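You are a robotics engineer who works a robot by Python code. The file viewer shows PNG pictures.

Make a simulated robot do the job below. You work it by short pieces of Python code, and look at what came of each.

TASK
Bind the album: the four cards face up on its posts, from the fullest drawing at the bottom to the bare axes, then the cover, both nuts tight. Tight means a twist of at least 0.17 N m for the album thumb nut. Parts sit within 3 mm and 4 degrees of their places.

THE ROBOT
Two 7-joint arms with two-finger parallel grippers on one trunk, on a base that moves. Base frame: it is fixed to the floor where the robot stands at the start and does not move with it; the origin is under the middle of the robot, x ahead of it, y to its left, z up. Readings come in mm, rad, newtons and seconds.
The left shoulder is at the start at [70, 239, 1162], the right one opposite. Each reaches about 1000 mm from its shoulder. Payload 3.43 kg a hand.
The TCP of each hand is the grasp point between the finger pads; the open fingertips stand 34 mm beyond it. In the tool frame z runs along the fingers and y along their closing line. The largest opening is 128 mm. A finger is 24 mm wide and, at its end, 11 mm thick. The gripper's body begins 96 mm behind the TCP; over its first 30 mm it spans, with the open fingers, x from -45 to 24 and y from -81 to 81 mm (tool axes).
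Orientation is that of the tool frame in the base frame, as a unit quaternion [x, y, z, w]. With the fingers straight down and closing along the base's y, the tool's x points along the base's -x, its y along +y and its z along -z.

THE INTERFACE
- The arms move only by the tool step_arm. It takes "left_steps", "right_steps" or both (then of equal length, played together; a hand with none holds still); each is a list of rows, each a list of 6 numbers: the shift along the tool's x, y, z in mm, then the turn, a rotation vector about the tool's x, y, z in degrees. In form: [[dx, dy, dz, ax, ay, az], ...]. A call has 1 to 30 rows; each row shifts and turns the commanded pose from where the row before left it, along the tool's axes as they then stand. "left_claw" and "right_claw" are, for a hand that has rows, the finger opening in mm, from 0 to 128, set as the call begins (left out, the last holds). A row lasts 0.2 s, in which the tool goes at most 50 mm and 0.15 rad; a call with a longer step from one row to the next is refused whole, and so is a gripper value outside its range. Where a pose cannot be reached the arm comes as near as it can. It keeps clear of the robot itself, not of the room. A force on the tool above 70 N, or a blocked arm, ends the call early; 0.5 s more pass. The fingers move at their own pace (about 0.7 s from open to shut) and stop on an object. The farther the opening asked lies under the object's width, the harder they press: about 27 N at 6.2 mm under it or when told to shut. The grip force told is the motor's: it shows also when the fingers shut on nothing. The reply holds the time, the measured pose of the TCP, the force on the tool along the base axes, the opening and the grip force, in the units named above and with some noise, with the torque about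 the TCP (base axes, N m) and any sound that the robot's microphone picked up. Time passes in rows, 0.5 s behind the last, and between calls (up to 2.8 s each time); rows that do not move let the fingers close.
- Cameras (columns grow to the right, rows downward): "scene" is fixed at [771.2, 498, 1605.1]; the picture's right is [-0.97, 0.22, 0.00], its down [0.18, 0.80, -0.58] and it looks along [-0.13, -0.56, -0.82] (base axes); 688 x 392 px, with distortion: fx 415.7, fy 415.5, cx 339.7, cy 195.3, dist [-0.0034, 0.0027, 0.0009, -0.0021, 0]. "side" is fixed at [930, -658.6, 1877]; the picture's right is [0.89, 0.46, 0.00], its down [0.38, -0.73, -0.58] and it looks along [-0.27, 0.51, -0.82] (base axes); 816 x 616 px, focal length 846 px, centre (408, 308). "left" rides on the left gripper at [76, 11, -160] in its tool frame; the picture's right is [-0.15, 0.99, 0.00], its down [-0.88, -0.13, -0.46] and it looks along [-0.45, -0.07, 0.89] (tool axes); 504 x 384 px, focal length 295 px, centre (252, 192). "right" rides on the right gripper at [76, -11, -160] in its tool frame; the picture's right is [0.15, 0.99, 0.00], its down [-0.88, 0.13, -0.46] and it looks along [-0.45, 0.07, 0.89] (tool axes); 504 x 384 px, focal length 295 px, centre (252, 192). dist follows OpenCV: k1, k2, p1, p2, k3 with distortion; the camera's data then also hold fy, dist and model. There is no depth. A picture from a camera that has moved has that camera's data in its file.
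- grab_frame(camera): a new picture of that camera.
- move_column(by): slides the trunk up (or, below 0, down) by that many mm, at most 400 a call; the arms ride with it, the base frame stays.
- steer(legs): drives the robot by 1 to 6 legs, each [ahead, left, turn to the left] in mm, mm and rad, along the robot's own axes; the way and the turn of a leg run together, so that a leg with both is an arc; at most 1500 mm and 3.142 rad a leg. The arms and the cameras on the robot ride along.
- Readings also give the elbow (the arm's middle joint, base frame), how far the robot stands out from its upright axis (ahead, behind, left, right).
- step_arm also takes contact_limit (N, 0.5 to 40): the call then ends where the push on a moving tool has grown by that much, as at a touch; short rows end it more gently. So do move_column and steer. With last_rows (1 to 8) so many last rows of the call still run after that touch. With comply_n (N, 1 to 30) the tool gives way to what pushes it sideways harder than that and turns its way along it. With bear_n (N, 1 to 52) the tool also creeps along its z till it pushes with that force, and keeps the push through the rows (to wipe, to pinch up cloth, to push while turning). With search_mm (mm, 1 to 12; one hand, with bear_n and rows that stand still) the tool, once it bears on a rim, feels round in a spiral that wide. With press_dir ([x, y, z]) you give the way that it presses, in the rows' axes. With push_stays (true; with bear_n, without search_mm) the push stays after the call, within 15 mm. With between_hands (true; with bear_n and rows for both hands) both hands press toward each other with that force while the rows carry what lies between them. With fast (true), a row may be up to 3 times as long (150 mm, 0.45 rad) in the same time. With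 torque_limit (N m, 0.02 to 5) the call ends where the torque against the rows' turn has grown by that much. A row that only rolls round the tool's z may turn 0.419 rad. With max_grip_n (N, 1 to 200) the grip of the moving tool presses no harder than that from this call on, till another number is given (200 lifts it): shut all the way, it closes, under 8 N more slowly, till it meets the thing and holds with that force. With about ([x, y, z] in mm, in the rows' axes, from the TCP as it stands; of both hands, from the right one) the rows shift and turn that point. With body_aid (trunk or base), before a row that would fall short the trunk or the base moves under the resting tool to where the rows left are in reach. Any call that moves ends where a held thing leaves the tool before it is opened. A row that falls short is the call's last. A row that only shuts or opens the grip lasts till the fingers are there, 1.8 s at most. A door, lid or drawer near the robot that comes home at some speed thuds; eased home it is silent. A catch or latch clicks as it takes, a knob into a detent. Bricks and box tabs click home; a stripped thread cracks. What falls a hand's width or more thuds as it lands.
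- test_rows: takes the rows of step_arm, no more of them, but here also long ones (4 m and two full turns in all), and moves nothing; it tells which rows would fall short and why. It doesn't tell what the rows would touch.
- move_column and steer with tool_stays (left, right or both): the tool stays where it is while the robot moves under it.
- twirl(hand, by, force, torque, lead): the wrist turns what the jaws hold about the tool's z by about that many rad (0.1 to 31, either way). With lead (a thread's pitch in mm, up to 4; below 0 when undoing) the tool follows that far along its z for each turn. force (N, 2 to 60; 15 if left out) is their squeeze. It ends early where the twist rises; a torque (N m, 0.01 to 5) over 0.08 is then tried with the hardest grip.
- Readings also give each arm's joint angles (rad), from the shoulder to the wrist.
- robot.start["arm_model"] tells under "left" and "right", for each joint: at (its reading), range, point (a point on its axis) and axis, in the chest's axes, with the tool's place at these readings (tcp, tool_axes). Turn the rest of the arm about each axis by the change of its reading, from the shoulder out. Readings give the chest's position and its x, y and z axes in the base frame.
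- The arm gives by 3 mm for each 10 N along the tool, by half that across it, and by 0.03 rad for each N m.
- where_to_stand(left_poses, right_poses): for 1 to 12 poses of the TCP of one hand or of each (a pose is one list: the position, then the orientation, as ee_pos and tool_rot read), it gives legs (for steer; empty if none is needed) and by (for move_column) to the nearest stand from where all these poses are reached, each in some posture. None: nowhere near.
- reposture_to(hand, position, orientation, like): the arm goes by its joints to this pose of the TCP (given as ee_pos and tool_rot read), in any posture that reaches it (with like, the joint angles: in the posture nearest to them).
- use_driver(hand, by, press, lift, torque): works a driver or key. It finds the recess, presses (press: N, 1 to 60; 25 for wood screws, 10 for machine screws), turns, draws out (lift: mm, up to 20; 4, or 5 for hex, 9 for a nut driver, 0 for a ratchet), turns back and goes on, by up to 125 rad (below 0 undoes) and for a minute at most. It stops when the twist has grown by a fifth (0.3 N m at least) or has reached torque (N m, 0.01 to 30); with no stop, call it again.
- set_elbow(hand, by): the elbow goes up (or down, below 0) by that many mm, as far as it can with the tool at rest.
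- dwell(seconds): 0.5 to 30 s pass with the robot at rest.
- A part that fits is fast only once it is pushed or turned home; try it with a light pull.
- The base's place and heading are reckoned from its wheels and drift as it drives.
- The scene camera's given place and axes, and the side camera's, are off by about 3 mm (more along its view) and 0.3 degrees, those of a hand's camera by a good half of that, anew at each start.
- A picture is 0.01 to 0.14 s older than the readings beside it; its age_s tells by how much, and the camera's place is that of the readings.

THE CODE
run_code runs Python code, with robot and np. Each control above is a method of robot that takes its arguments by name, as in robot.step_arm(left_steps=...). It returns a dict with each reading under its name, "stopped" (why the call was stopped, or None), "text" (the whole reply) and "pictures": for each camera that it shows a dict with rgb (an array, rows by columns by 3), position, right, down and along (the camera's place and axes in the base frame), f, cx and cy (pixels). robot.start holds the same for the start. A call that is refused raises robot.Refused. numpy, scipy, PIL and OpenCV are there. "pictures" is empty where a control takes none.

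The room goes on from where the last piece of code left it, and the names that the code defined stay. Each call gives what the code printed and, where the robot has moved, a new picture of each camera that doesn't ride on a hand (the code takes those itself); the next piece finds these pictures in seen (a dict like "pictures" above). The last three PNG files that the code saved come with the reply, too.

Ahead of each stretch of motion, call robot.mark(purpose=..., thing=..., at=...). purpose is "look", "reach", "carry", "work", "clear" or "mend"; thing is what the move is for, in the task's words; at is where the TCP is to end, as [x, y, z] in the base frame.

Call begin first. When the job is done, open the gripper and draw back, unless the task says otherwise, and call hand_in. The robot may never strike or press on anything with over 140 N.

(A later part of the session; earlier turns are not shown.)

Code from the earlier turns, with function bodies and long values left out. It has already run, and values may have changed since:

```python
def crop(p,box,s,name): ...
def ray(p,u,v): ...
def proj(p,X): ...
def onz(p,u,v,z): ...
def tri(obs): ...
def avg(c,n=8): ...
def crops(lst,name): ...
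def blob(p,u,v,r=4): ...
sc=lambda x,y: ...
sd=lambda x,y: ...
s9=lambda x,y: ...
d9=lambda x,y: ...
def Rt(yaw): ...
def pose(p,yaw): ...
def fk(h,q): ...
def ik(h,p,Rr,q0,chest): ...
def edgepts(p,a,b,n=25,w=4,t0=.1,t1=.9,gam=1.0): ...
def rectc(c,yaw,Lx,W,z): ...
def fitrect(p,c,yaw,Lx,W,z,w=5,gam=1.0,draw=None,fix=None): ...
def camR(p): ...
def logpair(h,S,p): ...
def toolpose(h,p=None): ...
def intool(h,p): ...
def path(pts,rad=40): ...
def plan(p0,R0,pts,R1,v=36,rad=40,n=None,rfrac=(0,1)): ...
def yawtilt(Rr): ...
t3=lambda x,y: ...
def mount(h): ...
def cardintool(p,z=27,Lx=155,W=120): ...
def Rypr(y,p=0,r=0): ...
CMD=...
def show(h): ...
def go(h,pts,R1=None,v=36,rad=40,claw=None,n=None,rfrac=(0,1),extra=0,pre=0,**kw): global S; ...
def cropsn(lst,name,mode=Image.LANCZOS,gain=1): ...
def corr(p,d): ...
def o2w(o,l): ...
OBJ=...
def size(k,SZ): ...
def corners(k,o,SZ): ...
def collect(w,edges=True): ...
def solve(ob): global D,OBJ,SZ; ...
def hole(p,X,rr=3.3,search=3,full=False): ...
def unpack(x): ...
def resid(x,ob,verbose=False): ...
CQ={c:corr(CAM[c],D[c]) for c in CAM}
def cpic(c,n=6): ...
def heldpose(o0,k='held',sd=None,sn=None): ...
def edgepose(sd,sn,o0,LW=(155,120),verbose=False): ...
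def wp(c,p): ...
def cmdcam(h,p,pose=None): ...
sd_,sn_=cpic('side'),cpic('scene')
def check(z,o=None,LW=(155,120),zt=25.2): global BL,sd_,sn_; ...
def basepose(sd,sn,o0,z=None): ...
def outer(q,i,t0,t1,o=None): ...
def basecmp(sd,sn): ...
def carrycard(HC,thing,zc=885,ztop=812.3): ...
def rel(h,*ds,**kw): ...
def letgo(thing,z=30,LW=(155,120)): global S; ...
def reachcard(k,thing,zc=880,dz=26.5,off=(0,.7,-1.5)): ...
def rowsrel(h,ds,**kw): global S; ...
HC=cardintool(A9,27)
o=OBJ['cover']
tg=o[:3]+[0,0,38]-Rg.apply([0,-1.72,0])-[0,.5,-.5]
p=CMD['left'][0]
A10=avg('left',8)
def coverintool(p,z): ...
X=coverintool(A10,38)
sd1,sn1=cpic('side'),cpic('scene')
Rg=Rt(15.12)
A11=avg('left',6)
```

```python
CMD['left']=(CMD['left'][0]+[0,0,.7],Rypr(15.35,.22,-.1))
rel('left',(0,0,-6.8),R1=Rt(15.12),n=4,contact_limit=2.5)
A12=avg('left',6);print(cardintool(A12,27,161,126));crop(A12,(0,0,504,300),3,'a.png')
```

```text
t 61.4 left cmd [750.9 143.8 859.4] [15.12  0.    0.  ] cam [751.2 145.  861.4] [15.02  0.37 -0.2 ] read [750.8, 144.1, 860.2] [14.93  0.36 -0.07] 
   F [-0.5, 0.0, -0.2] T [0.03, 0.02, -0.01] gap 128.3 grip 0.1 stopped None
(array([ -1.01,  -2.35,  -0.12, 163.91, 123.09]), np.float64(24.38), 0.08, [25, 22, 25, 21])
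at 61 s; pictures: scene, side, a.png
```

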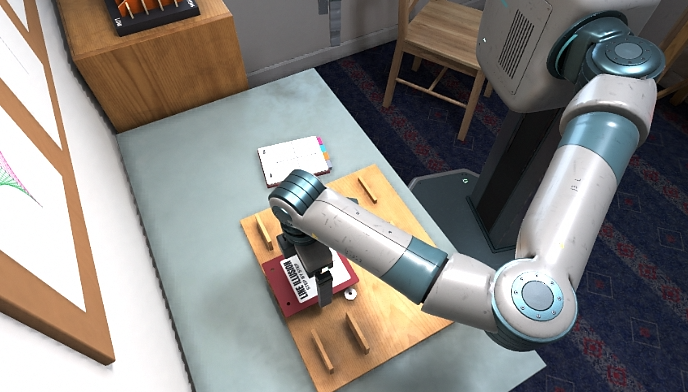

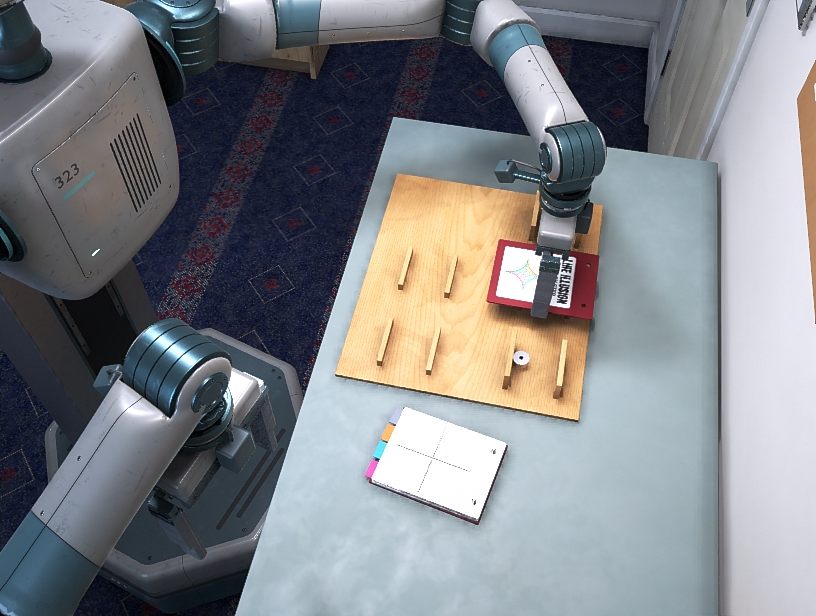

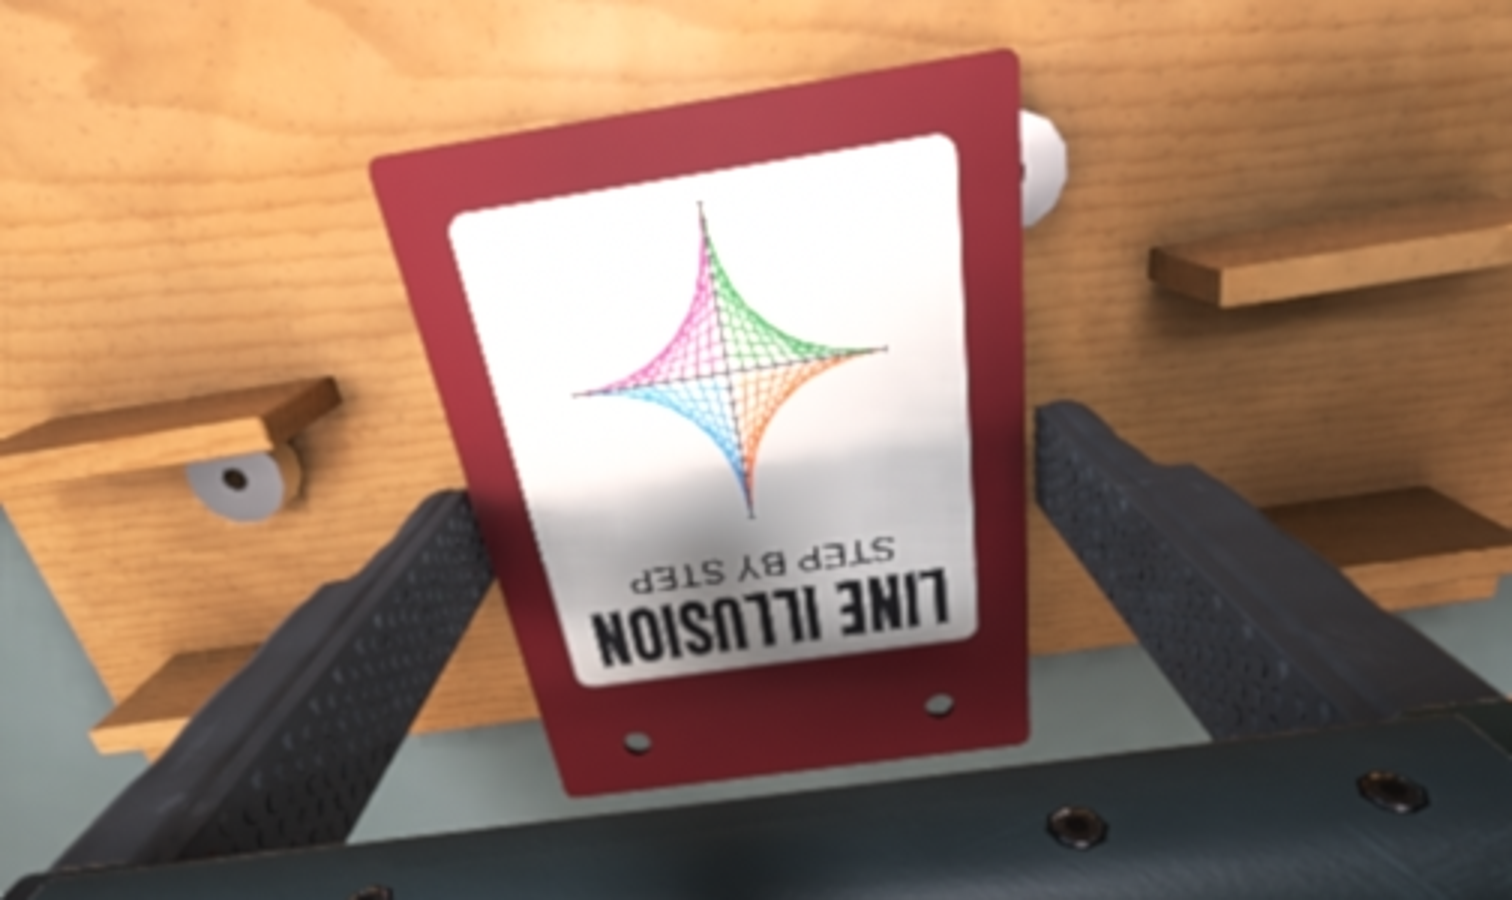

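```python
def cardintool(p,z=27,Lx=155,W=120,c=(0,-1.7)):
    T=intool('left',p);yaw=0
    for i in range(3):
        x,e,n=fitrect(T,c,yaw,Lx,W,z,w=3 if i==0 else 2,gam=2.2)
        k=(W+Lx)/(x[4]+x[3]);t=T['position'];z=t[2]+(z-t[2])*k;c=t[:2]+(x[:2]-t[:2])*k;yaw=x[2]
    return x,round(z,2),e,n
h=cardintool(A12,28,161,126);print(h)
sd2=cpic('side');print(fitrect(sd2,OBJ['cover'][:2],15.1,161,126,832.2,w=2),fitrect(CQ['side'],OBJ['cover'][:2],15.1,161,126,832.2,w=2))
```

```text
(array([  0.47,  -2.6 ,  -0.13, 161.19, 125.81]), np.float64(28.51), 0.08, [25, 22, 25, 22])
(array([750.99, 142.49,  15.09, 161.11, 126.05]), 0.2, [25, 25, 25, 21]) (array([751.07, 142.52,  15.03, 161.17, 126.86]), 0.16, [25, 25, 25, 25])
at 61 s; pictures: none, as the robot has not moved
```

```python
rel('left',(0.15,-.55,-1.6),n=1)
S=robot.step_arm(left_steps=[[0]*6],left_claw=110,max_grip_n=20);show('left')
A13=avg('left',6);HC=cardintool(A13,27,161,126);print(HC)
assert 124<S['left_finger_gap']<126.6 and HC[1]<28.5 and abs(HC[0][3]-161)<.7
PM=np.array([800.75,-186.8]);PYAW=4.97;OFF=np.array([0.3,-0.2,0.3])
o0=carrycard(HC,'cover',zc=888,ztop=813)
o,m=check(0,o0,LW=(161,126),zt=HC[1])
```

```text
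t 61.9 left cmd [751.  143.2 857.8] [15.12  0.    0.  ] cam [750.2 143.9 859.1] [14.94  0.36 -0.08] read [750.5, 144.5, 858.6] [14.82  0.36 -0.07] 
   F [0.6, 0.3, 0.2] T [-0.02, 0.03, 0.02] gap 128.3 grip 0.1 stopped None
t 62.5 left cmd [751.  143.2 857.8] [15.12  0.    0.  ] cam [750.5 144.1 859. ] [14.95  0.29 -0.08] read [750.8, 144.6, 858.5] [14.95  0.36 -0.07] 
   F [0.3, -0.1, -0.2] T [-0.08, -0.01, 0.03] gap 125.2 grip 17.6 stopped None
   ['left_mean force: [0.16, -0.33, 0.38]', 'right_mean force: [0.09, -0.3, 0.23]']
(array([  0.07,  -1.58,  -0.11, 161.1 , 125.89]), np.float64(26.21), 0.09, [25, 21, 25, 22])
t 66.8 left cmd [ 735.6 -190.4  838.9] [4.78 0.   0.  ] cam [ 735.5 -188.9  841. ] [ 4.73  0.11 -0.04] read [735.2, -189.6, 839.3] [ 4.7  -0.11 -0.12] 
   F [0.9, 0.2, -1.0] T [-0.02, -0.01, 0.0] gap 125.2 grip 18.3 stopped None
   ['left_mean force: [0.29, 0.14, -0.48]', 'right_mean force: [0.11, 0.18, 0.14]']
edge pose [ 735.88 -189.56  814.16    4.66] hole mid off [0.11 2.63]
in tool (array([  0.08,  -1.61,  -0.1 , 161.1 , 125.9 ]), np.float64(26.06), 0.07, [25, 21, 25, 21])
at 67 s; pictures: scene, side, a.png, b.png
```

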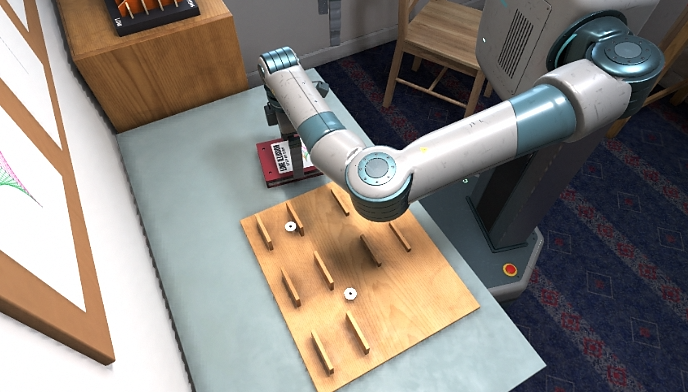

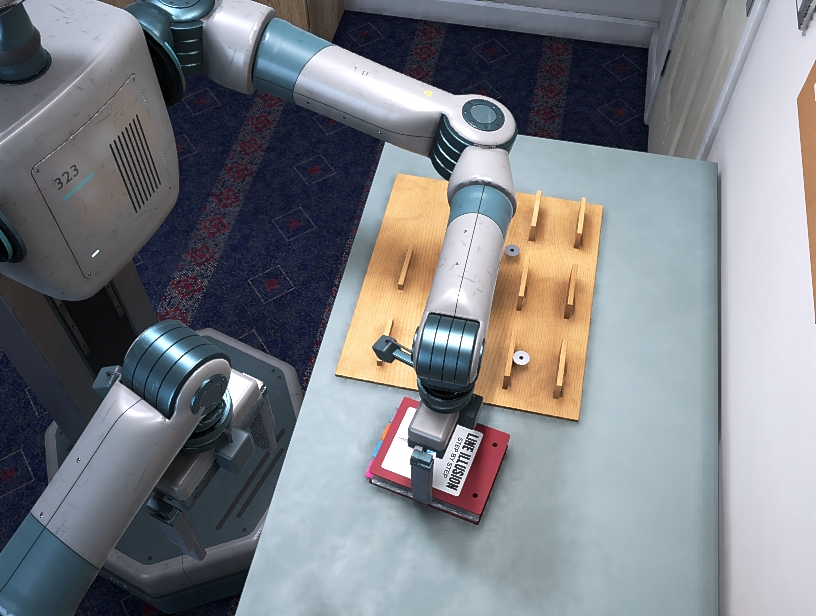

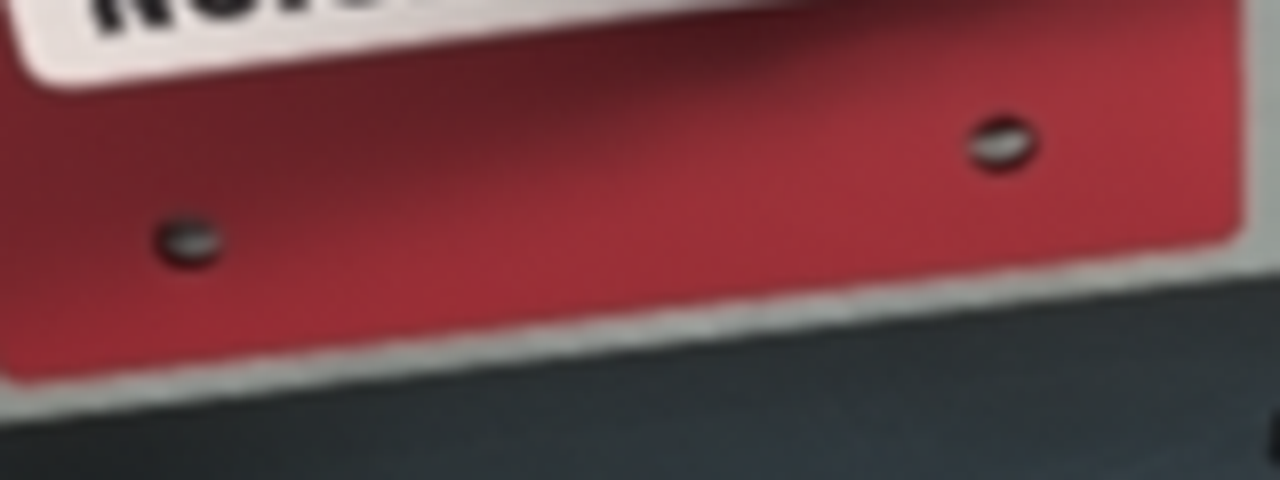

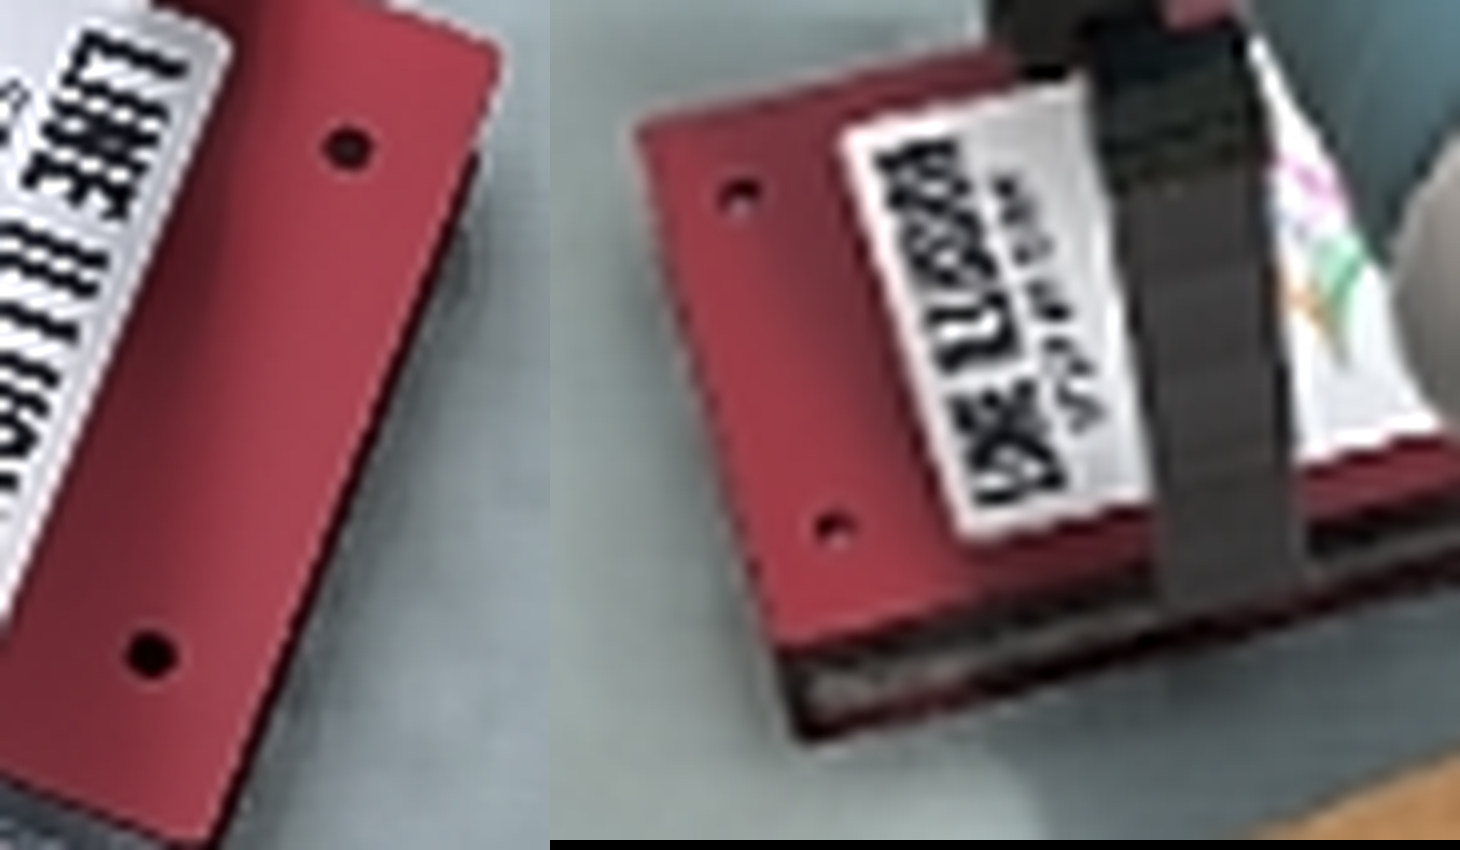

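```python
def sideholes(o):
    Xs=[onz(sd_,*(hole(sd_,o2w(o,[65.1,y,0]),search=2)+[.08,.05]),o[2]) for y in(-40,40)];d=Xs[1]-Xs[0]
    m=(Xs[0]+Xs[1])/2;print('side holes off',(m[:2]-PM).round(2),'yaw',np.degrees(np.arctan2(-d[0],d[1])).round(2));return m[:2]-PM
e=sideholes(o);e=(e+m[:2]+.1-PM)/2
dy=0.25
d=np.array([-e[0],-e[1]-65*np.radians(dy),-3.4])
rel('left',d,R1=Rt(4.78+dy),n=3,extra=1)
o,m=check(0,list(o+np.r_[d,dy]),LW=(161,126),zt=HC[1])
```

```text
side holes off [-0.22  2.79] yaw 4.86
t 67.7 left cmd [ 735.6 -193.4  835.5] [5.03 0.   0.  ] cam [ 735.4 -191.9  836.6] [ 4.74  0.07 -0.14] read [735.6, -192.6, 836.9] [ 4.59  0.12 -0.11] 
   F [0.2, 0.4, -1.1] T [-0.01, -0.03, 0.0] gap 125.2 grip 18.4 stopped None
edge pose [ 735.35 -193.49  810.66    4.45] hole mid off [-0.39 -1.53]
in tool (array([  0.07,  -1.6 ,  -0.09, 161.1 , 125.9 ]), np.float64(26.07), 0.06, [25, 21, 25, 21])
at 68 s; pictures: scene, side, a.png, b.png
```

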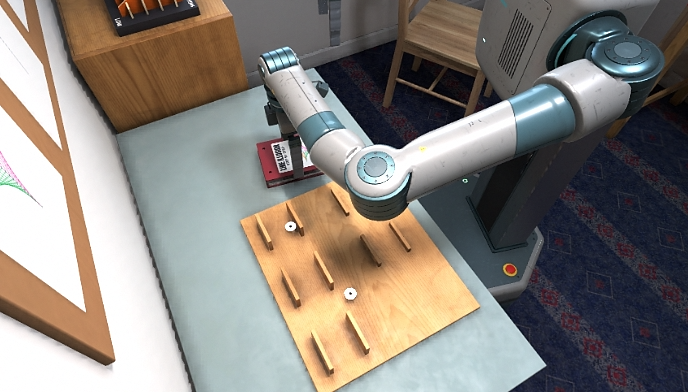

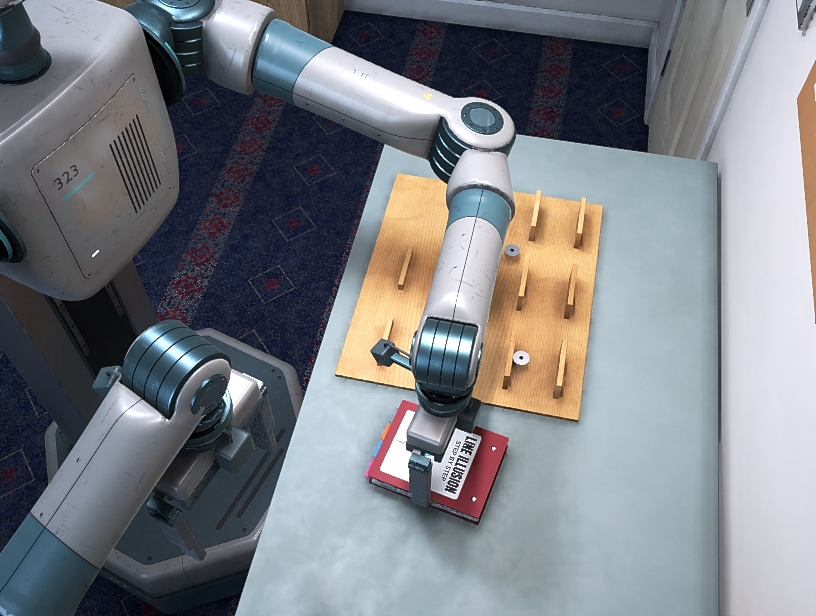

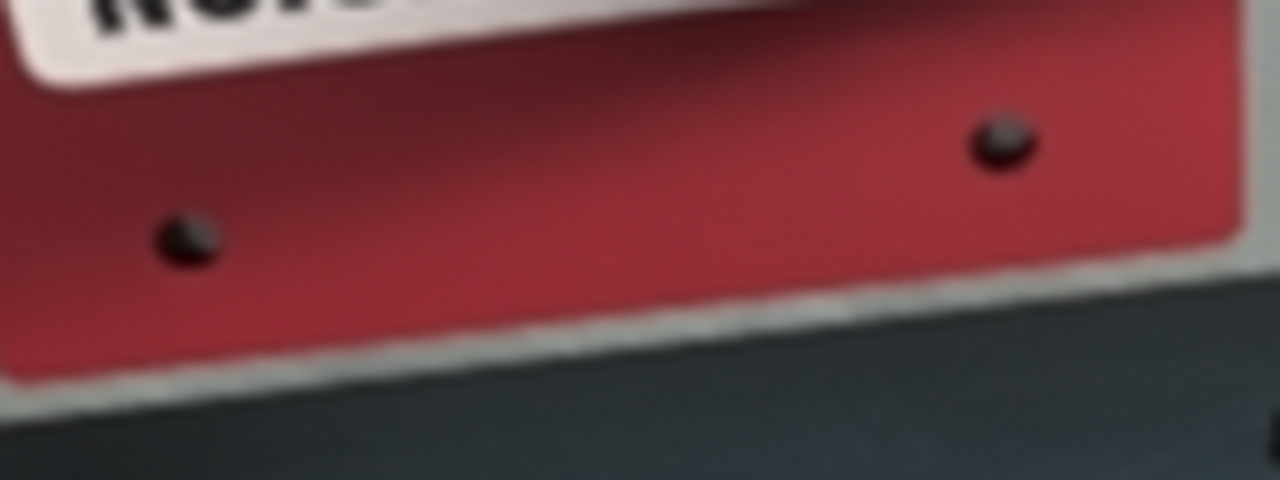

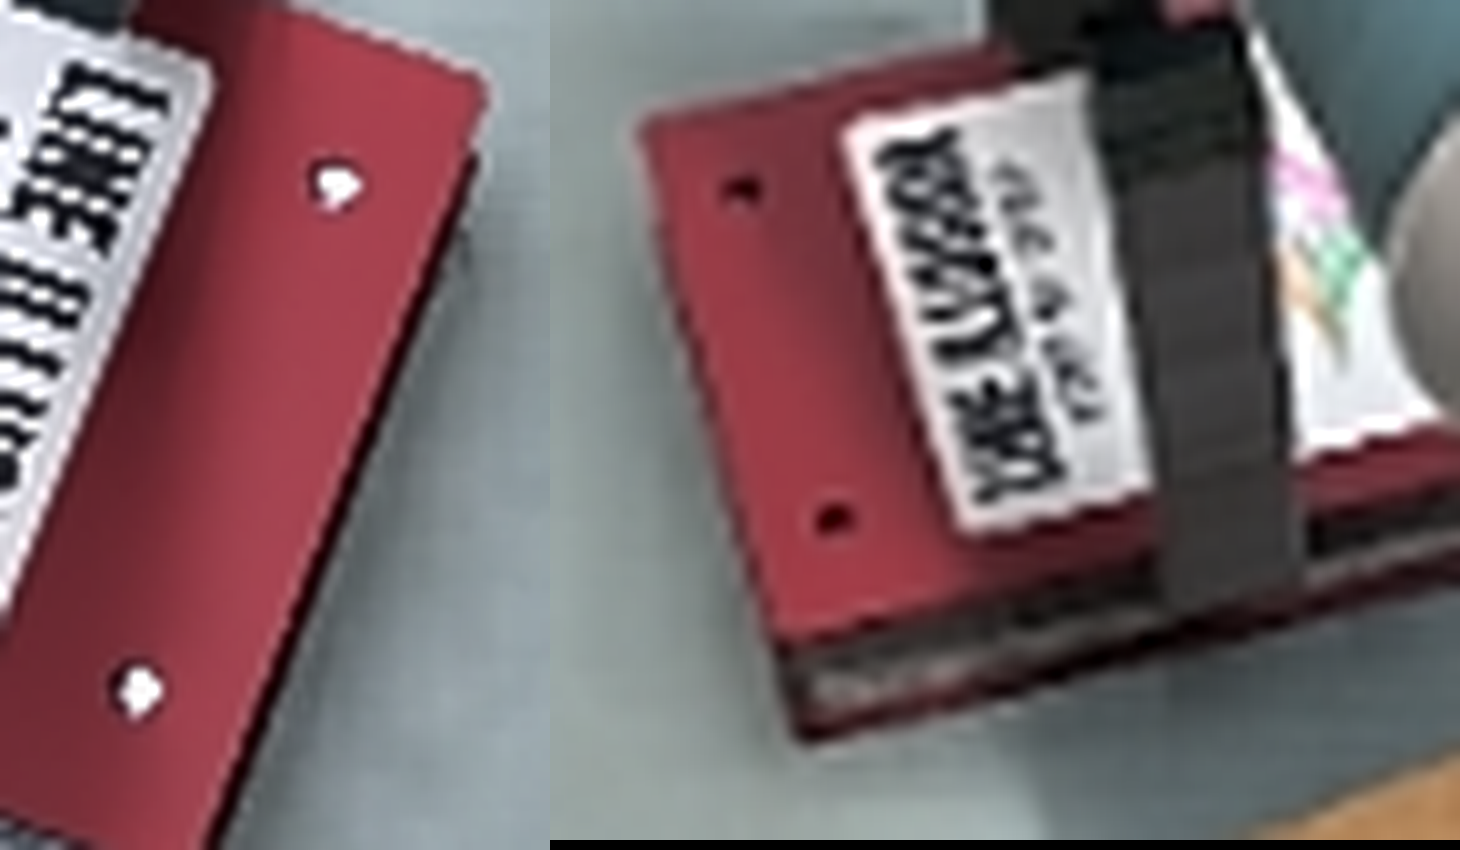

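```python
d=np.array([.55,.9,-.6]);rel('left',d,R1=Rt(5.33),n=2,extra=1)
o,m=check(0,list(o+np.r_[d,.3]),LW=(161,126),zt=HC[1])
```

```text
t 68.4 left cmd [ 736.2 -192.5  834.9] [5.33 0.   0.  ] cam [ 734.7 -191.8  836.8] [ 5.2   0.22 -0.01] read [735.5, -191.9, 837.2] [5.16 0.11 0.01] 
   F [-1.0, -0.4, -0.3] T [-0.01, 0.01, -0.02] gap 125.2 grip 17.9 stopped None
edge pose [ 734.35 -193.1   810.69    5.09] hole mid off [-1.46 -0.43]
in tool (array([  0.06,  -1.61,  -0.09, 161.1 , 125.89]), np.float64(26.07), 0.06, [25, 21, 25, 21])
at 68 s; pictures: scene, side, a.png, b.png
```

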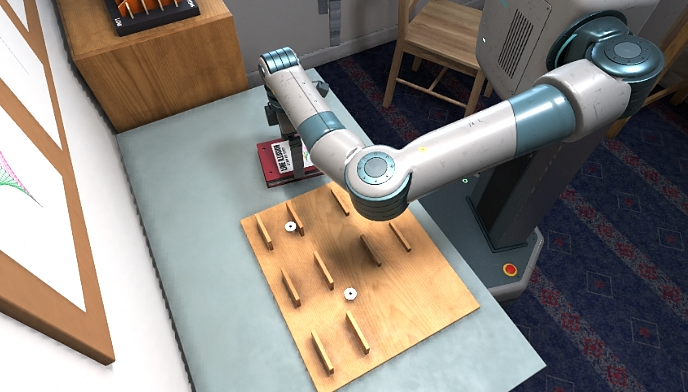

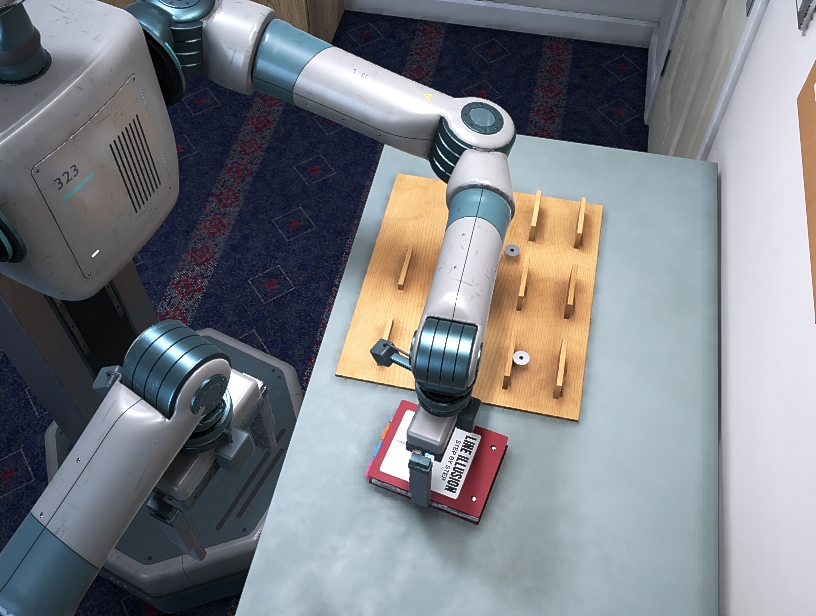

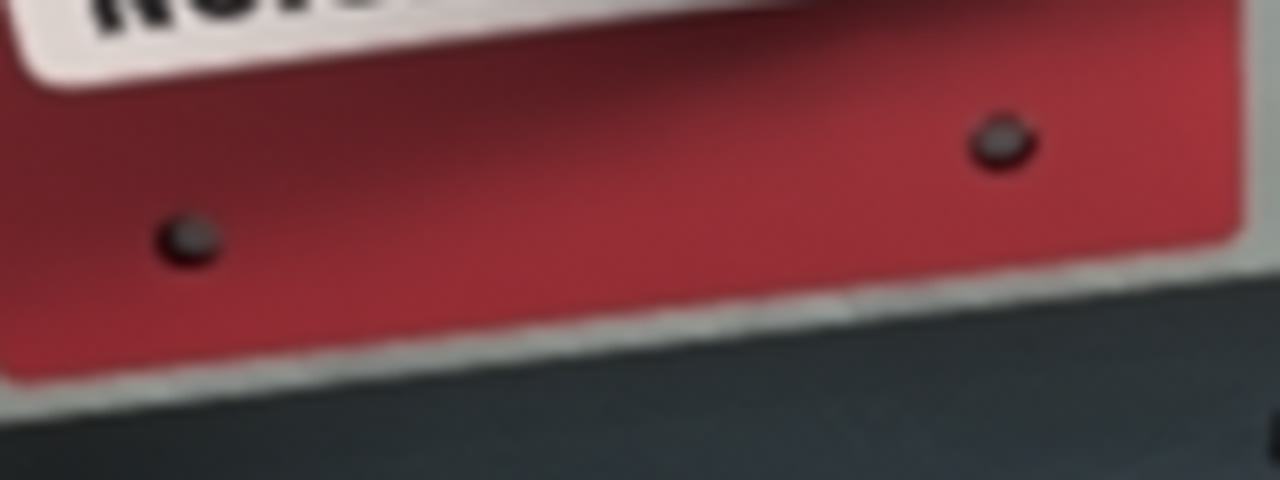

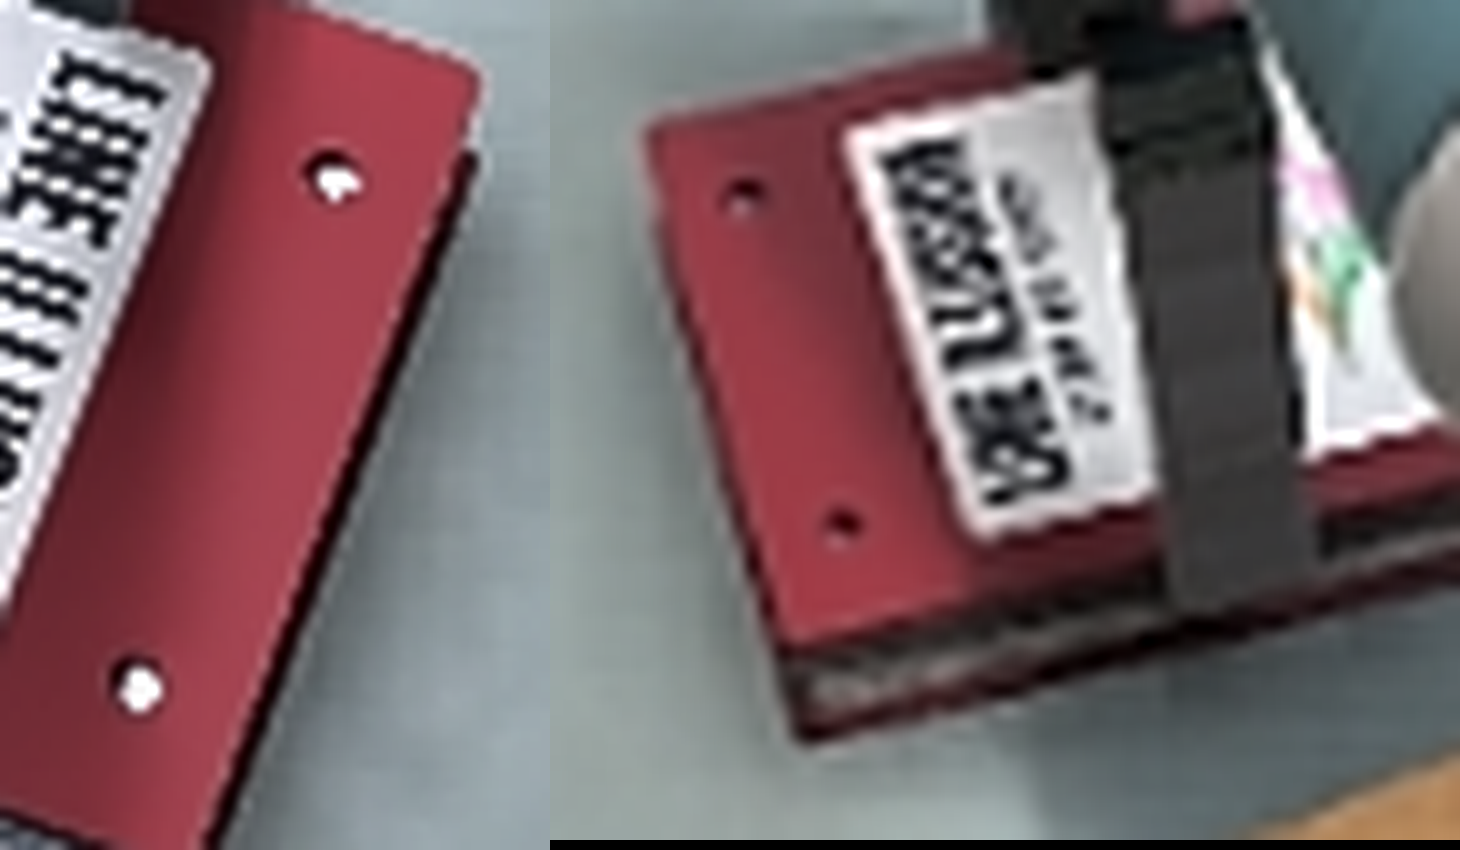

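```python
d=np.array([1.2,.5,-1.0]);rel('left',d,n=2,extra=2)
o,m=check(0,list(o+np.r_[d,0]),LW=(161,126),zt=HC[1])
```

```text
t 69.3 left cmd [ 737.4 -192.   833.9] [5.33 0.   0.  ] cam [ 736.1 -191.6  835.1] [ 5.15  0.21 -0.03] read [737.6, -193.0, 835.8] [5.16 0.11 0.01] 
   F [0.4, 1.0, -0.5] T [0.01, -0.01, 0.0] gap 125.2 grip 17.8 stopped None
   ['left_mean force: [-0.03, 0.28, -0.2]', 'right_mean force: [0.3, -0.25, 0.17]']
edge pose [ 736.13 -193.27  808.58    5.06] hole mid off [ 0.32 -0.63]
in tool (array([  0.07,  -1.62,  -0.08, 161.11, 125.89]), np.float64(26.05), 0.06, [25, 22, 25, 20])
at 69 s; pictures: scene, side, a.png, b.png
```

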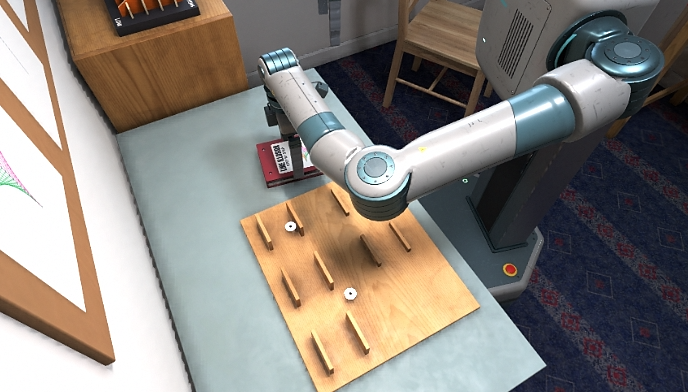

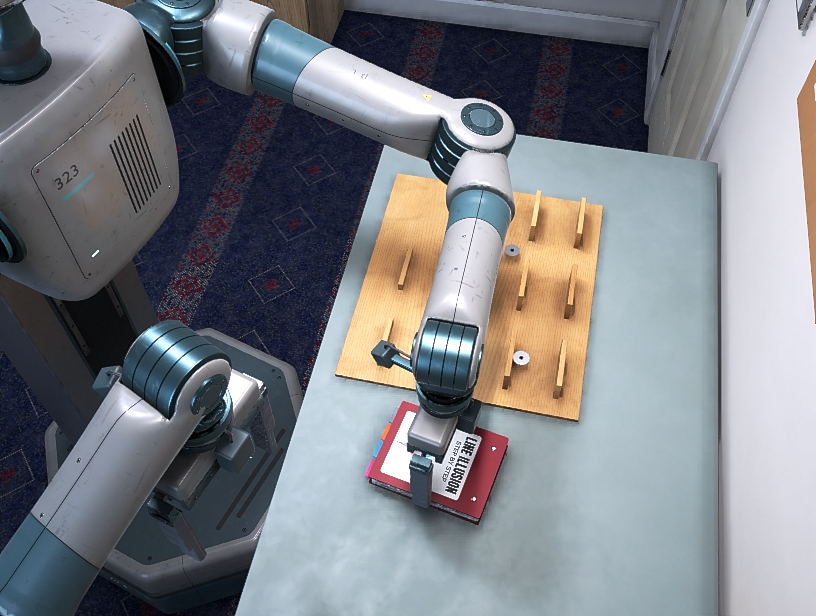

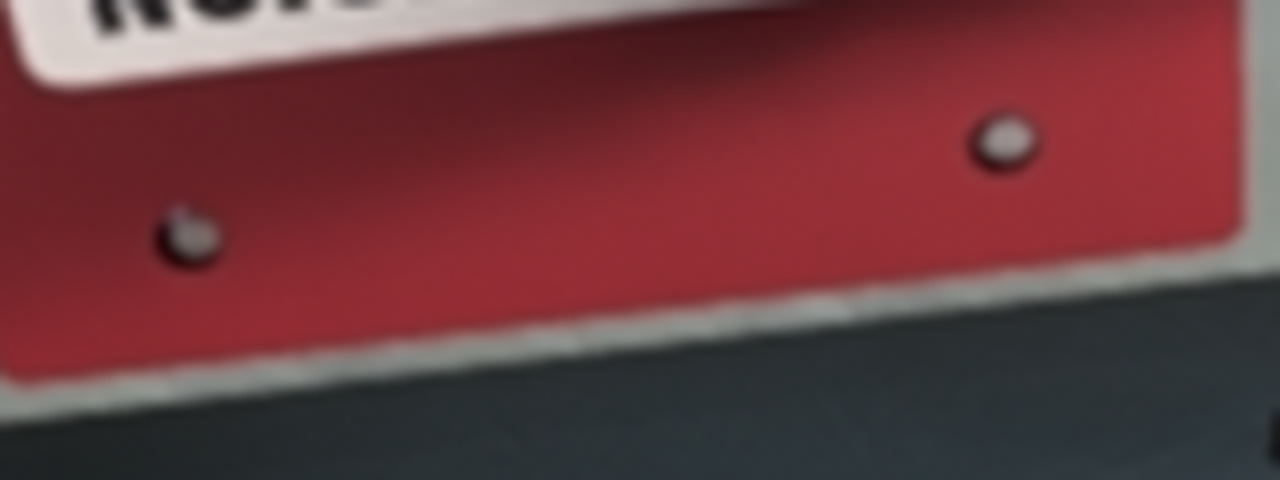

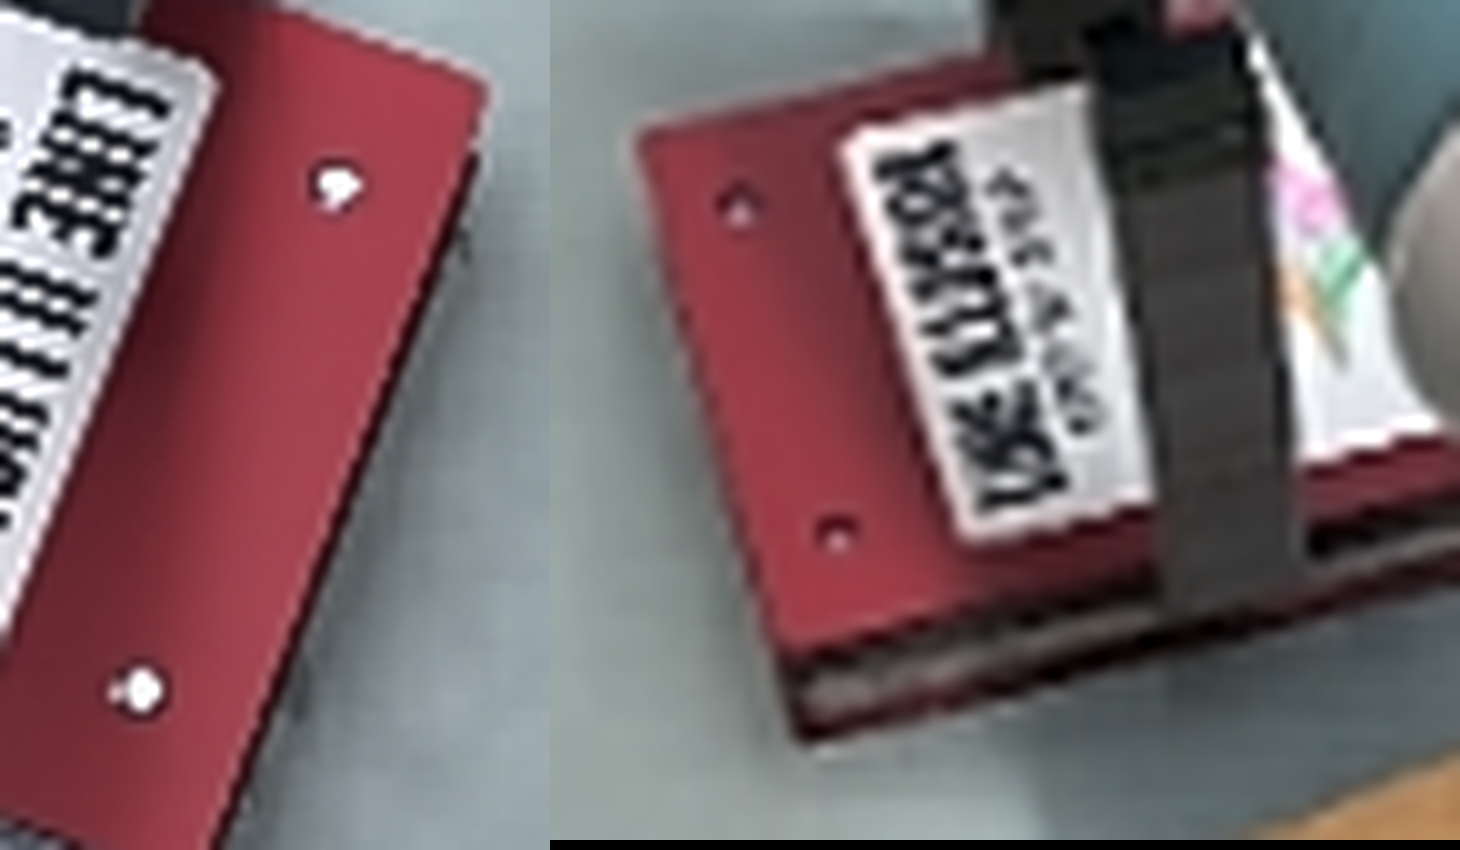

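```python
rowsrel('left',[(-.15,.4,-1),(0,0,-2.5),(0,0,-2.5),(0,0,-2),(0,0,-1.5),(0,0,-1.2),(0,0,-1),(0,0,-1)],contact_limit=6)
o,m=check(0,list(o+[0,.4,-11,0]),LW=(161,126),zt=HC[1])
```

```text
t 71.3 left cmd [ 737.2 -191.6  821.2] [5.33 0.   0.  ] cam [ 736.  -190.8  823. ] [ 5.27  0.33 -0.2 ] read [736.2, -192.2, 823.6] [ 5.04  0.24 -0.22] 
   F [-1.0, -1.1, 0.1] T [-0.1, 0.08, 0.01] gap 125.2 grip 18.9 stopped None
edge pose [ 736.15 -191.9   796.74    5.18] hole mid off [0.34 0.88]
in tool (array([  0.07,  -1.61,  -0.1 , 161.09, 125.92]), np.float64(26.03), 0.08, [25, 21, 25, 20])
at 71 s; pictures: scene, side, a.png, b.png
```

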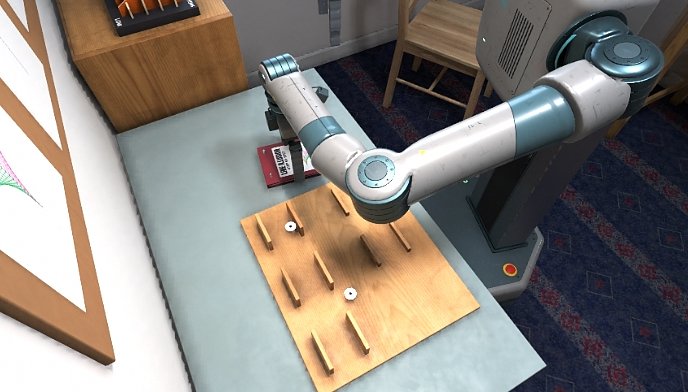

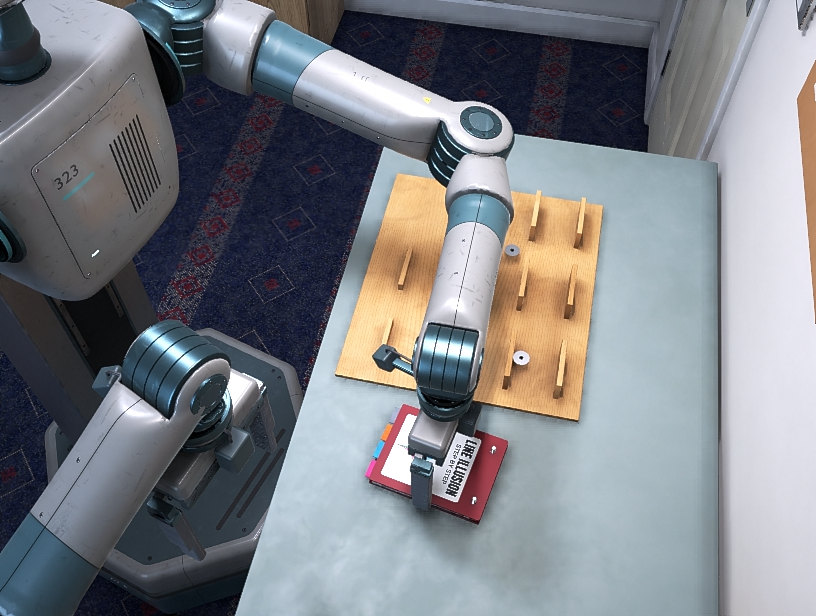

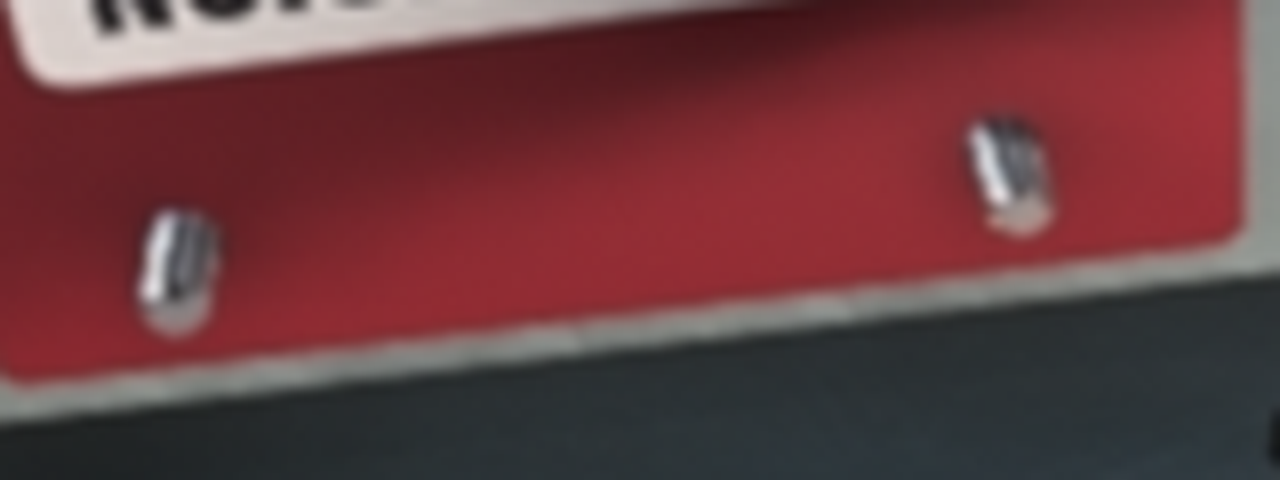

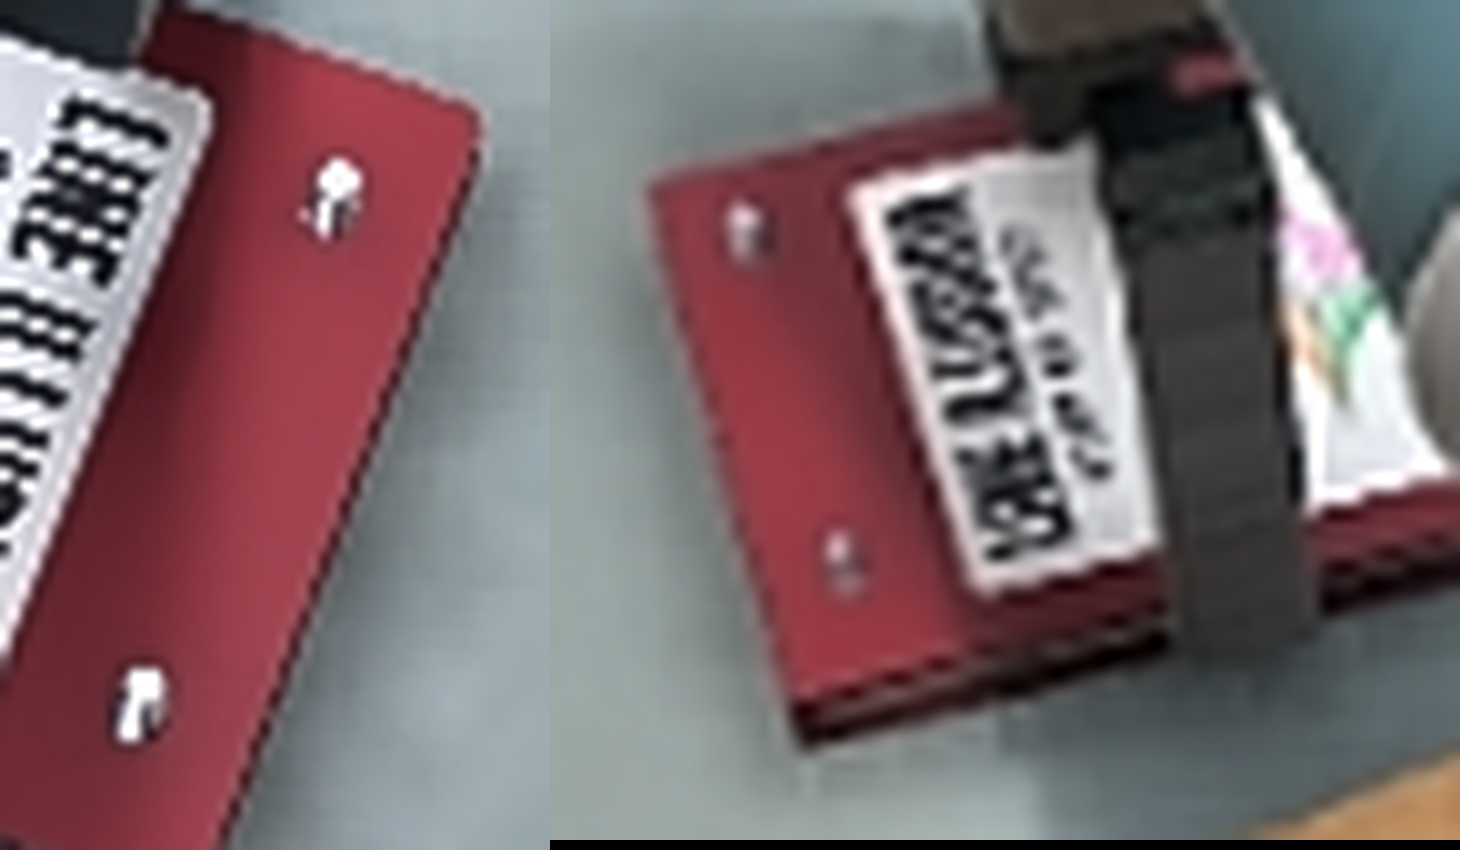

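```python
rowsrel('left',[(-.2,-.4,-.9),(0,0,-.9),(0,0,0),(0,0,0)],contact_limit=6)
o,m=check(0,list(o+[0,-.4,-.5,0]),LW=(161,126),zt=HC[1])
cropsn([(sd_,(497,235,527,265),18),(sd_,(498,328,540,392),12),(sn_,(338,282,363,307),18)],'a.png')
cropsn([(sn_,(250,195,315,255),10),(A10,(50,120,130,185),11)],'b.png')
N=[]
for a,b in [((521,357),(290.5,226)),((512,250),(350,293))]:
    X,_=tri([(sd_,a),(sn_,b)]);X,e=tri([(sd_,hole(sd_,X,rr=3,search=2)),(sn_,hole(sn_,X,rr=3,search=2))]);print(X,e);N.append(X)
print(tri([(sd_,hole(sd_,N[1],rr=3,search=2)),(CQ['A1'],hole(CQ['A1'],N[1],rr=3))]))
```

```text
t 72.7 left cmd [ 737.  -192.   819.4] [5.33 0.   0.  ] cam [ 736.  -190.1  822.3] [ 5.18  0.34 -0.37] read [736.3, -192.2, 823.5] [ 5.04  0.24 -0.33] 
   F [-1.2, 0.4, 0.3] T [-0.01, 0.0, -0.05] gap 125.2 grip 18.4 stopped stopped in row 4 (left hand): the force on the tool changed by as much as was asked; the commanded pose now lies on the row's line, as far along as the tool got
   ['left_mean force: [-0.66, 1.75, 6.43]', 'right_mean force: [0.12, 0.32, 0.16]', "stopped in row 4 (left hand): the force on the tool changed by as much as was asked; the commanded pose now lies on the row's line, as far along as the tool got"]
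edge pose [ 736.16 -191.8   796.4     5.16] hole mid off [0.35 0.96]
in tool (array([  0.06,  -1.62,  -0.1 , 161.08, 125.92]), np.float64(26.05), 0.07, [25, 21, 25, 20])
[772.4844882    9.63332575 803.72153963] [0.1, 0.1]
[678.10836554 193.31240936 803.72251557] [0.1, 0.1]
(array([678.15977934, 193.39261564, 803.62332415]), [0.0, 0.0])
at 73 s; pictures: scene, side, a.png, b.png
```

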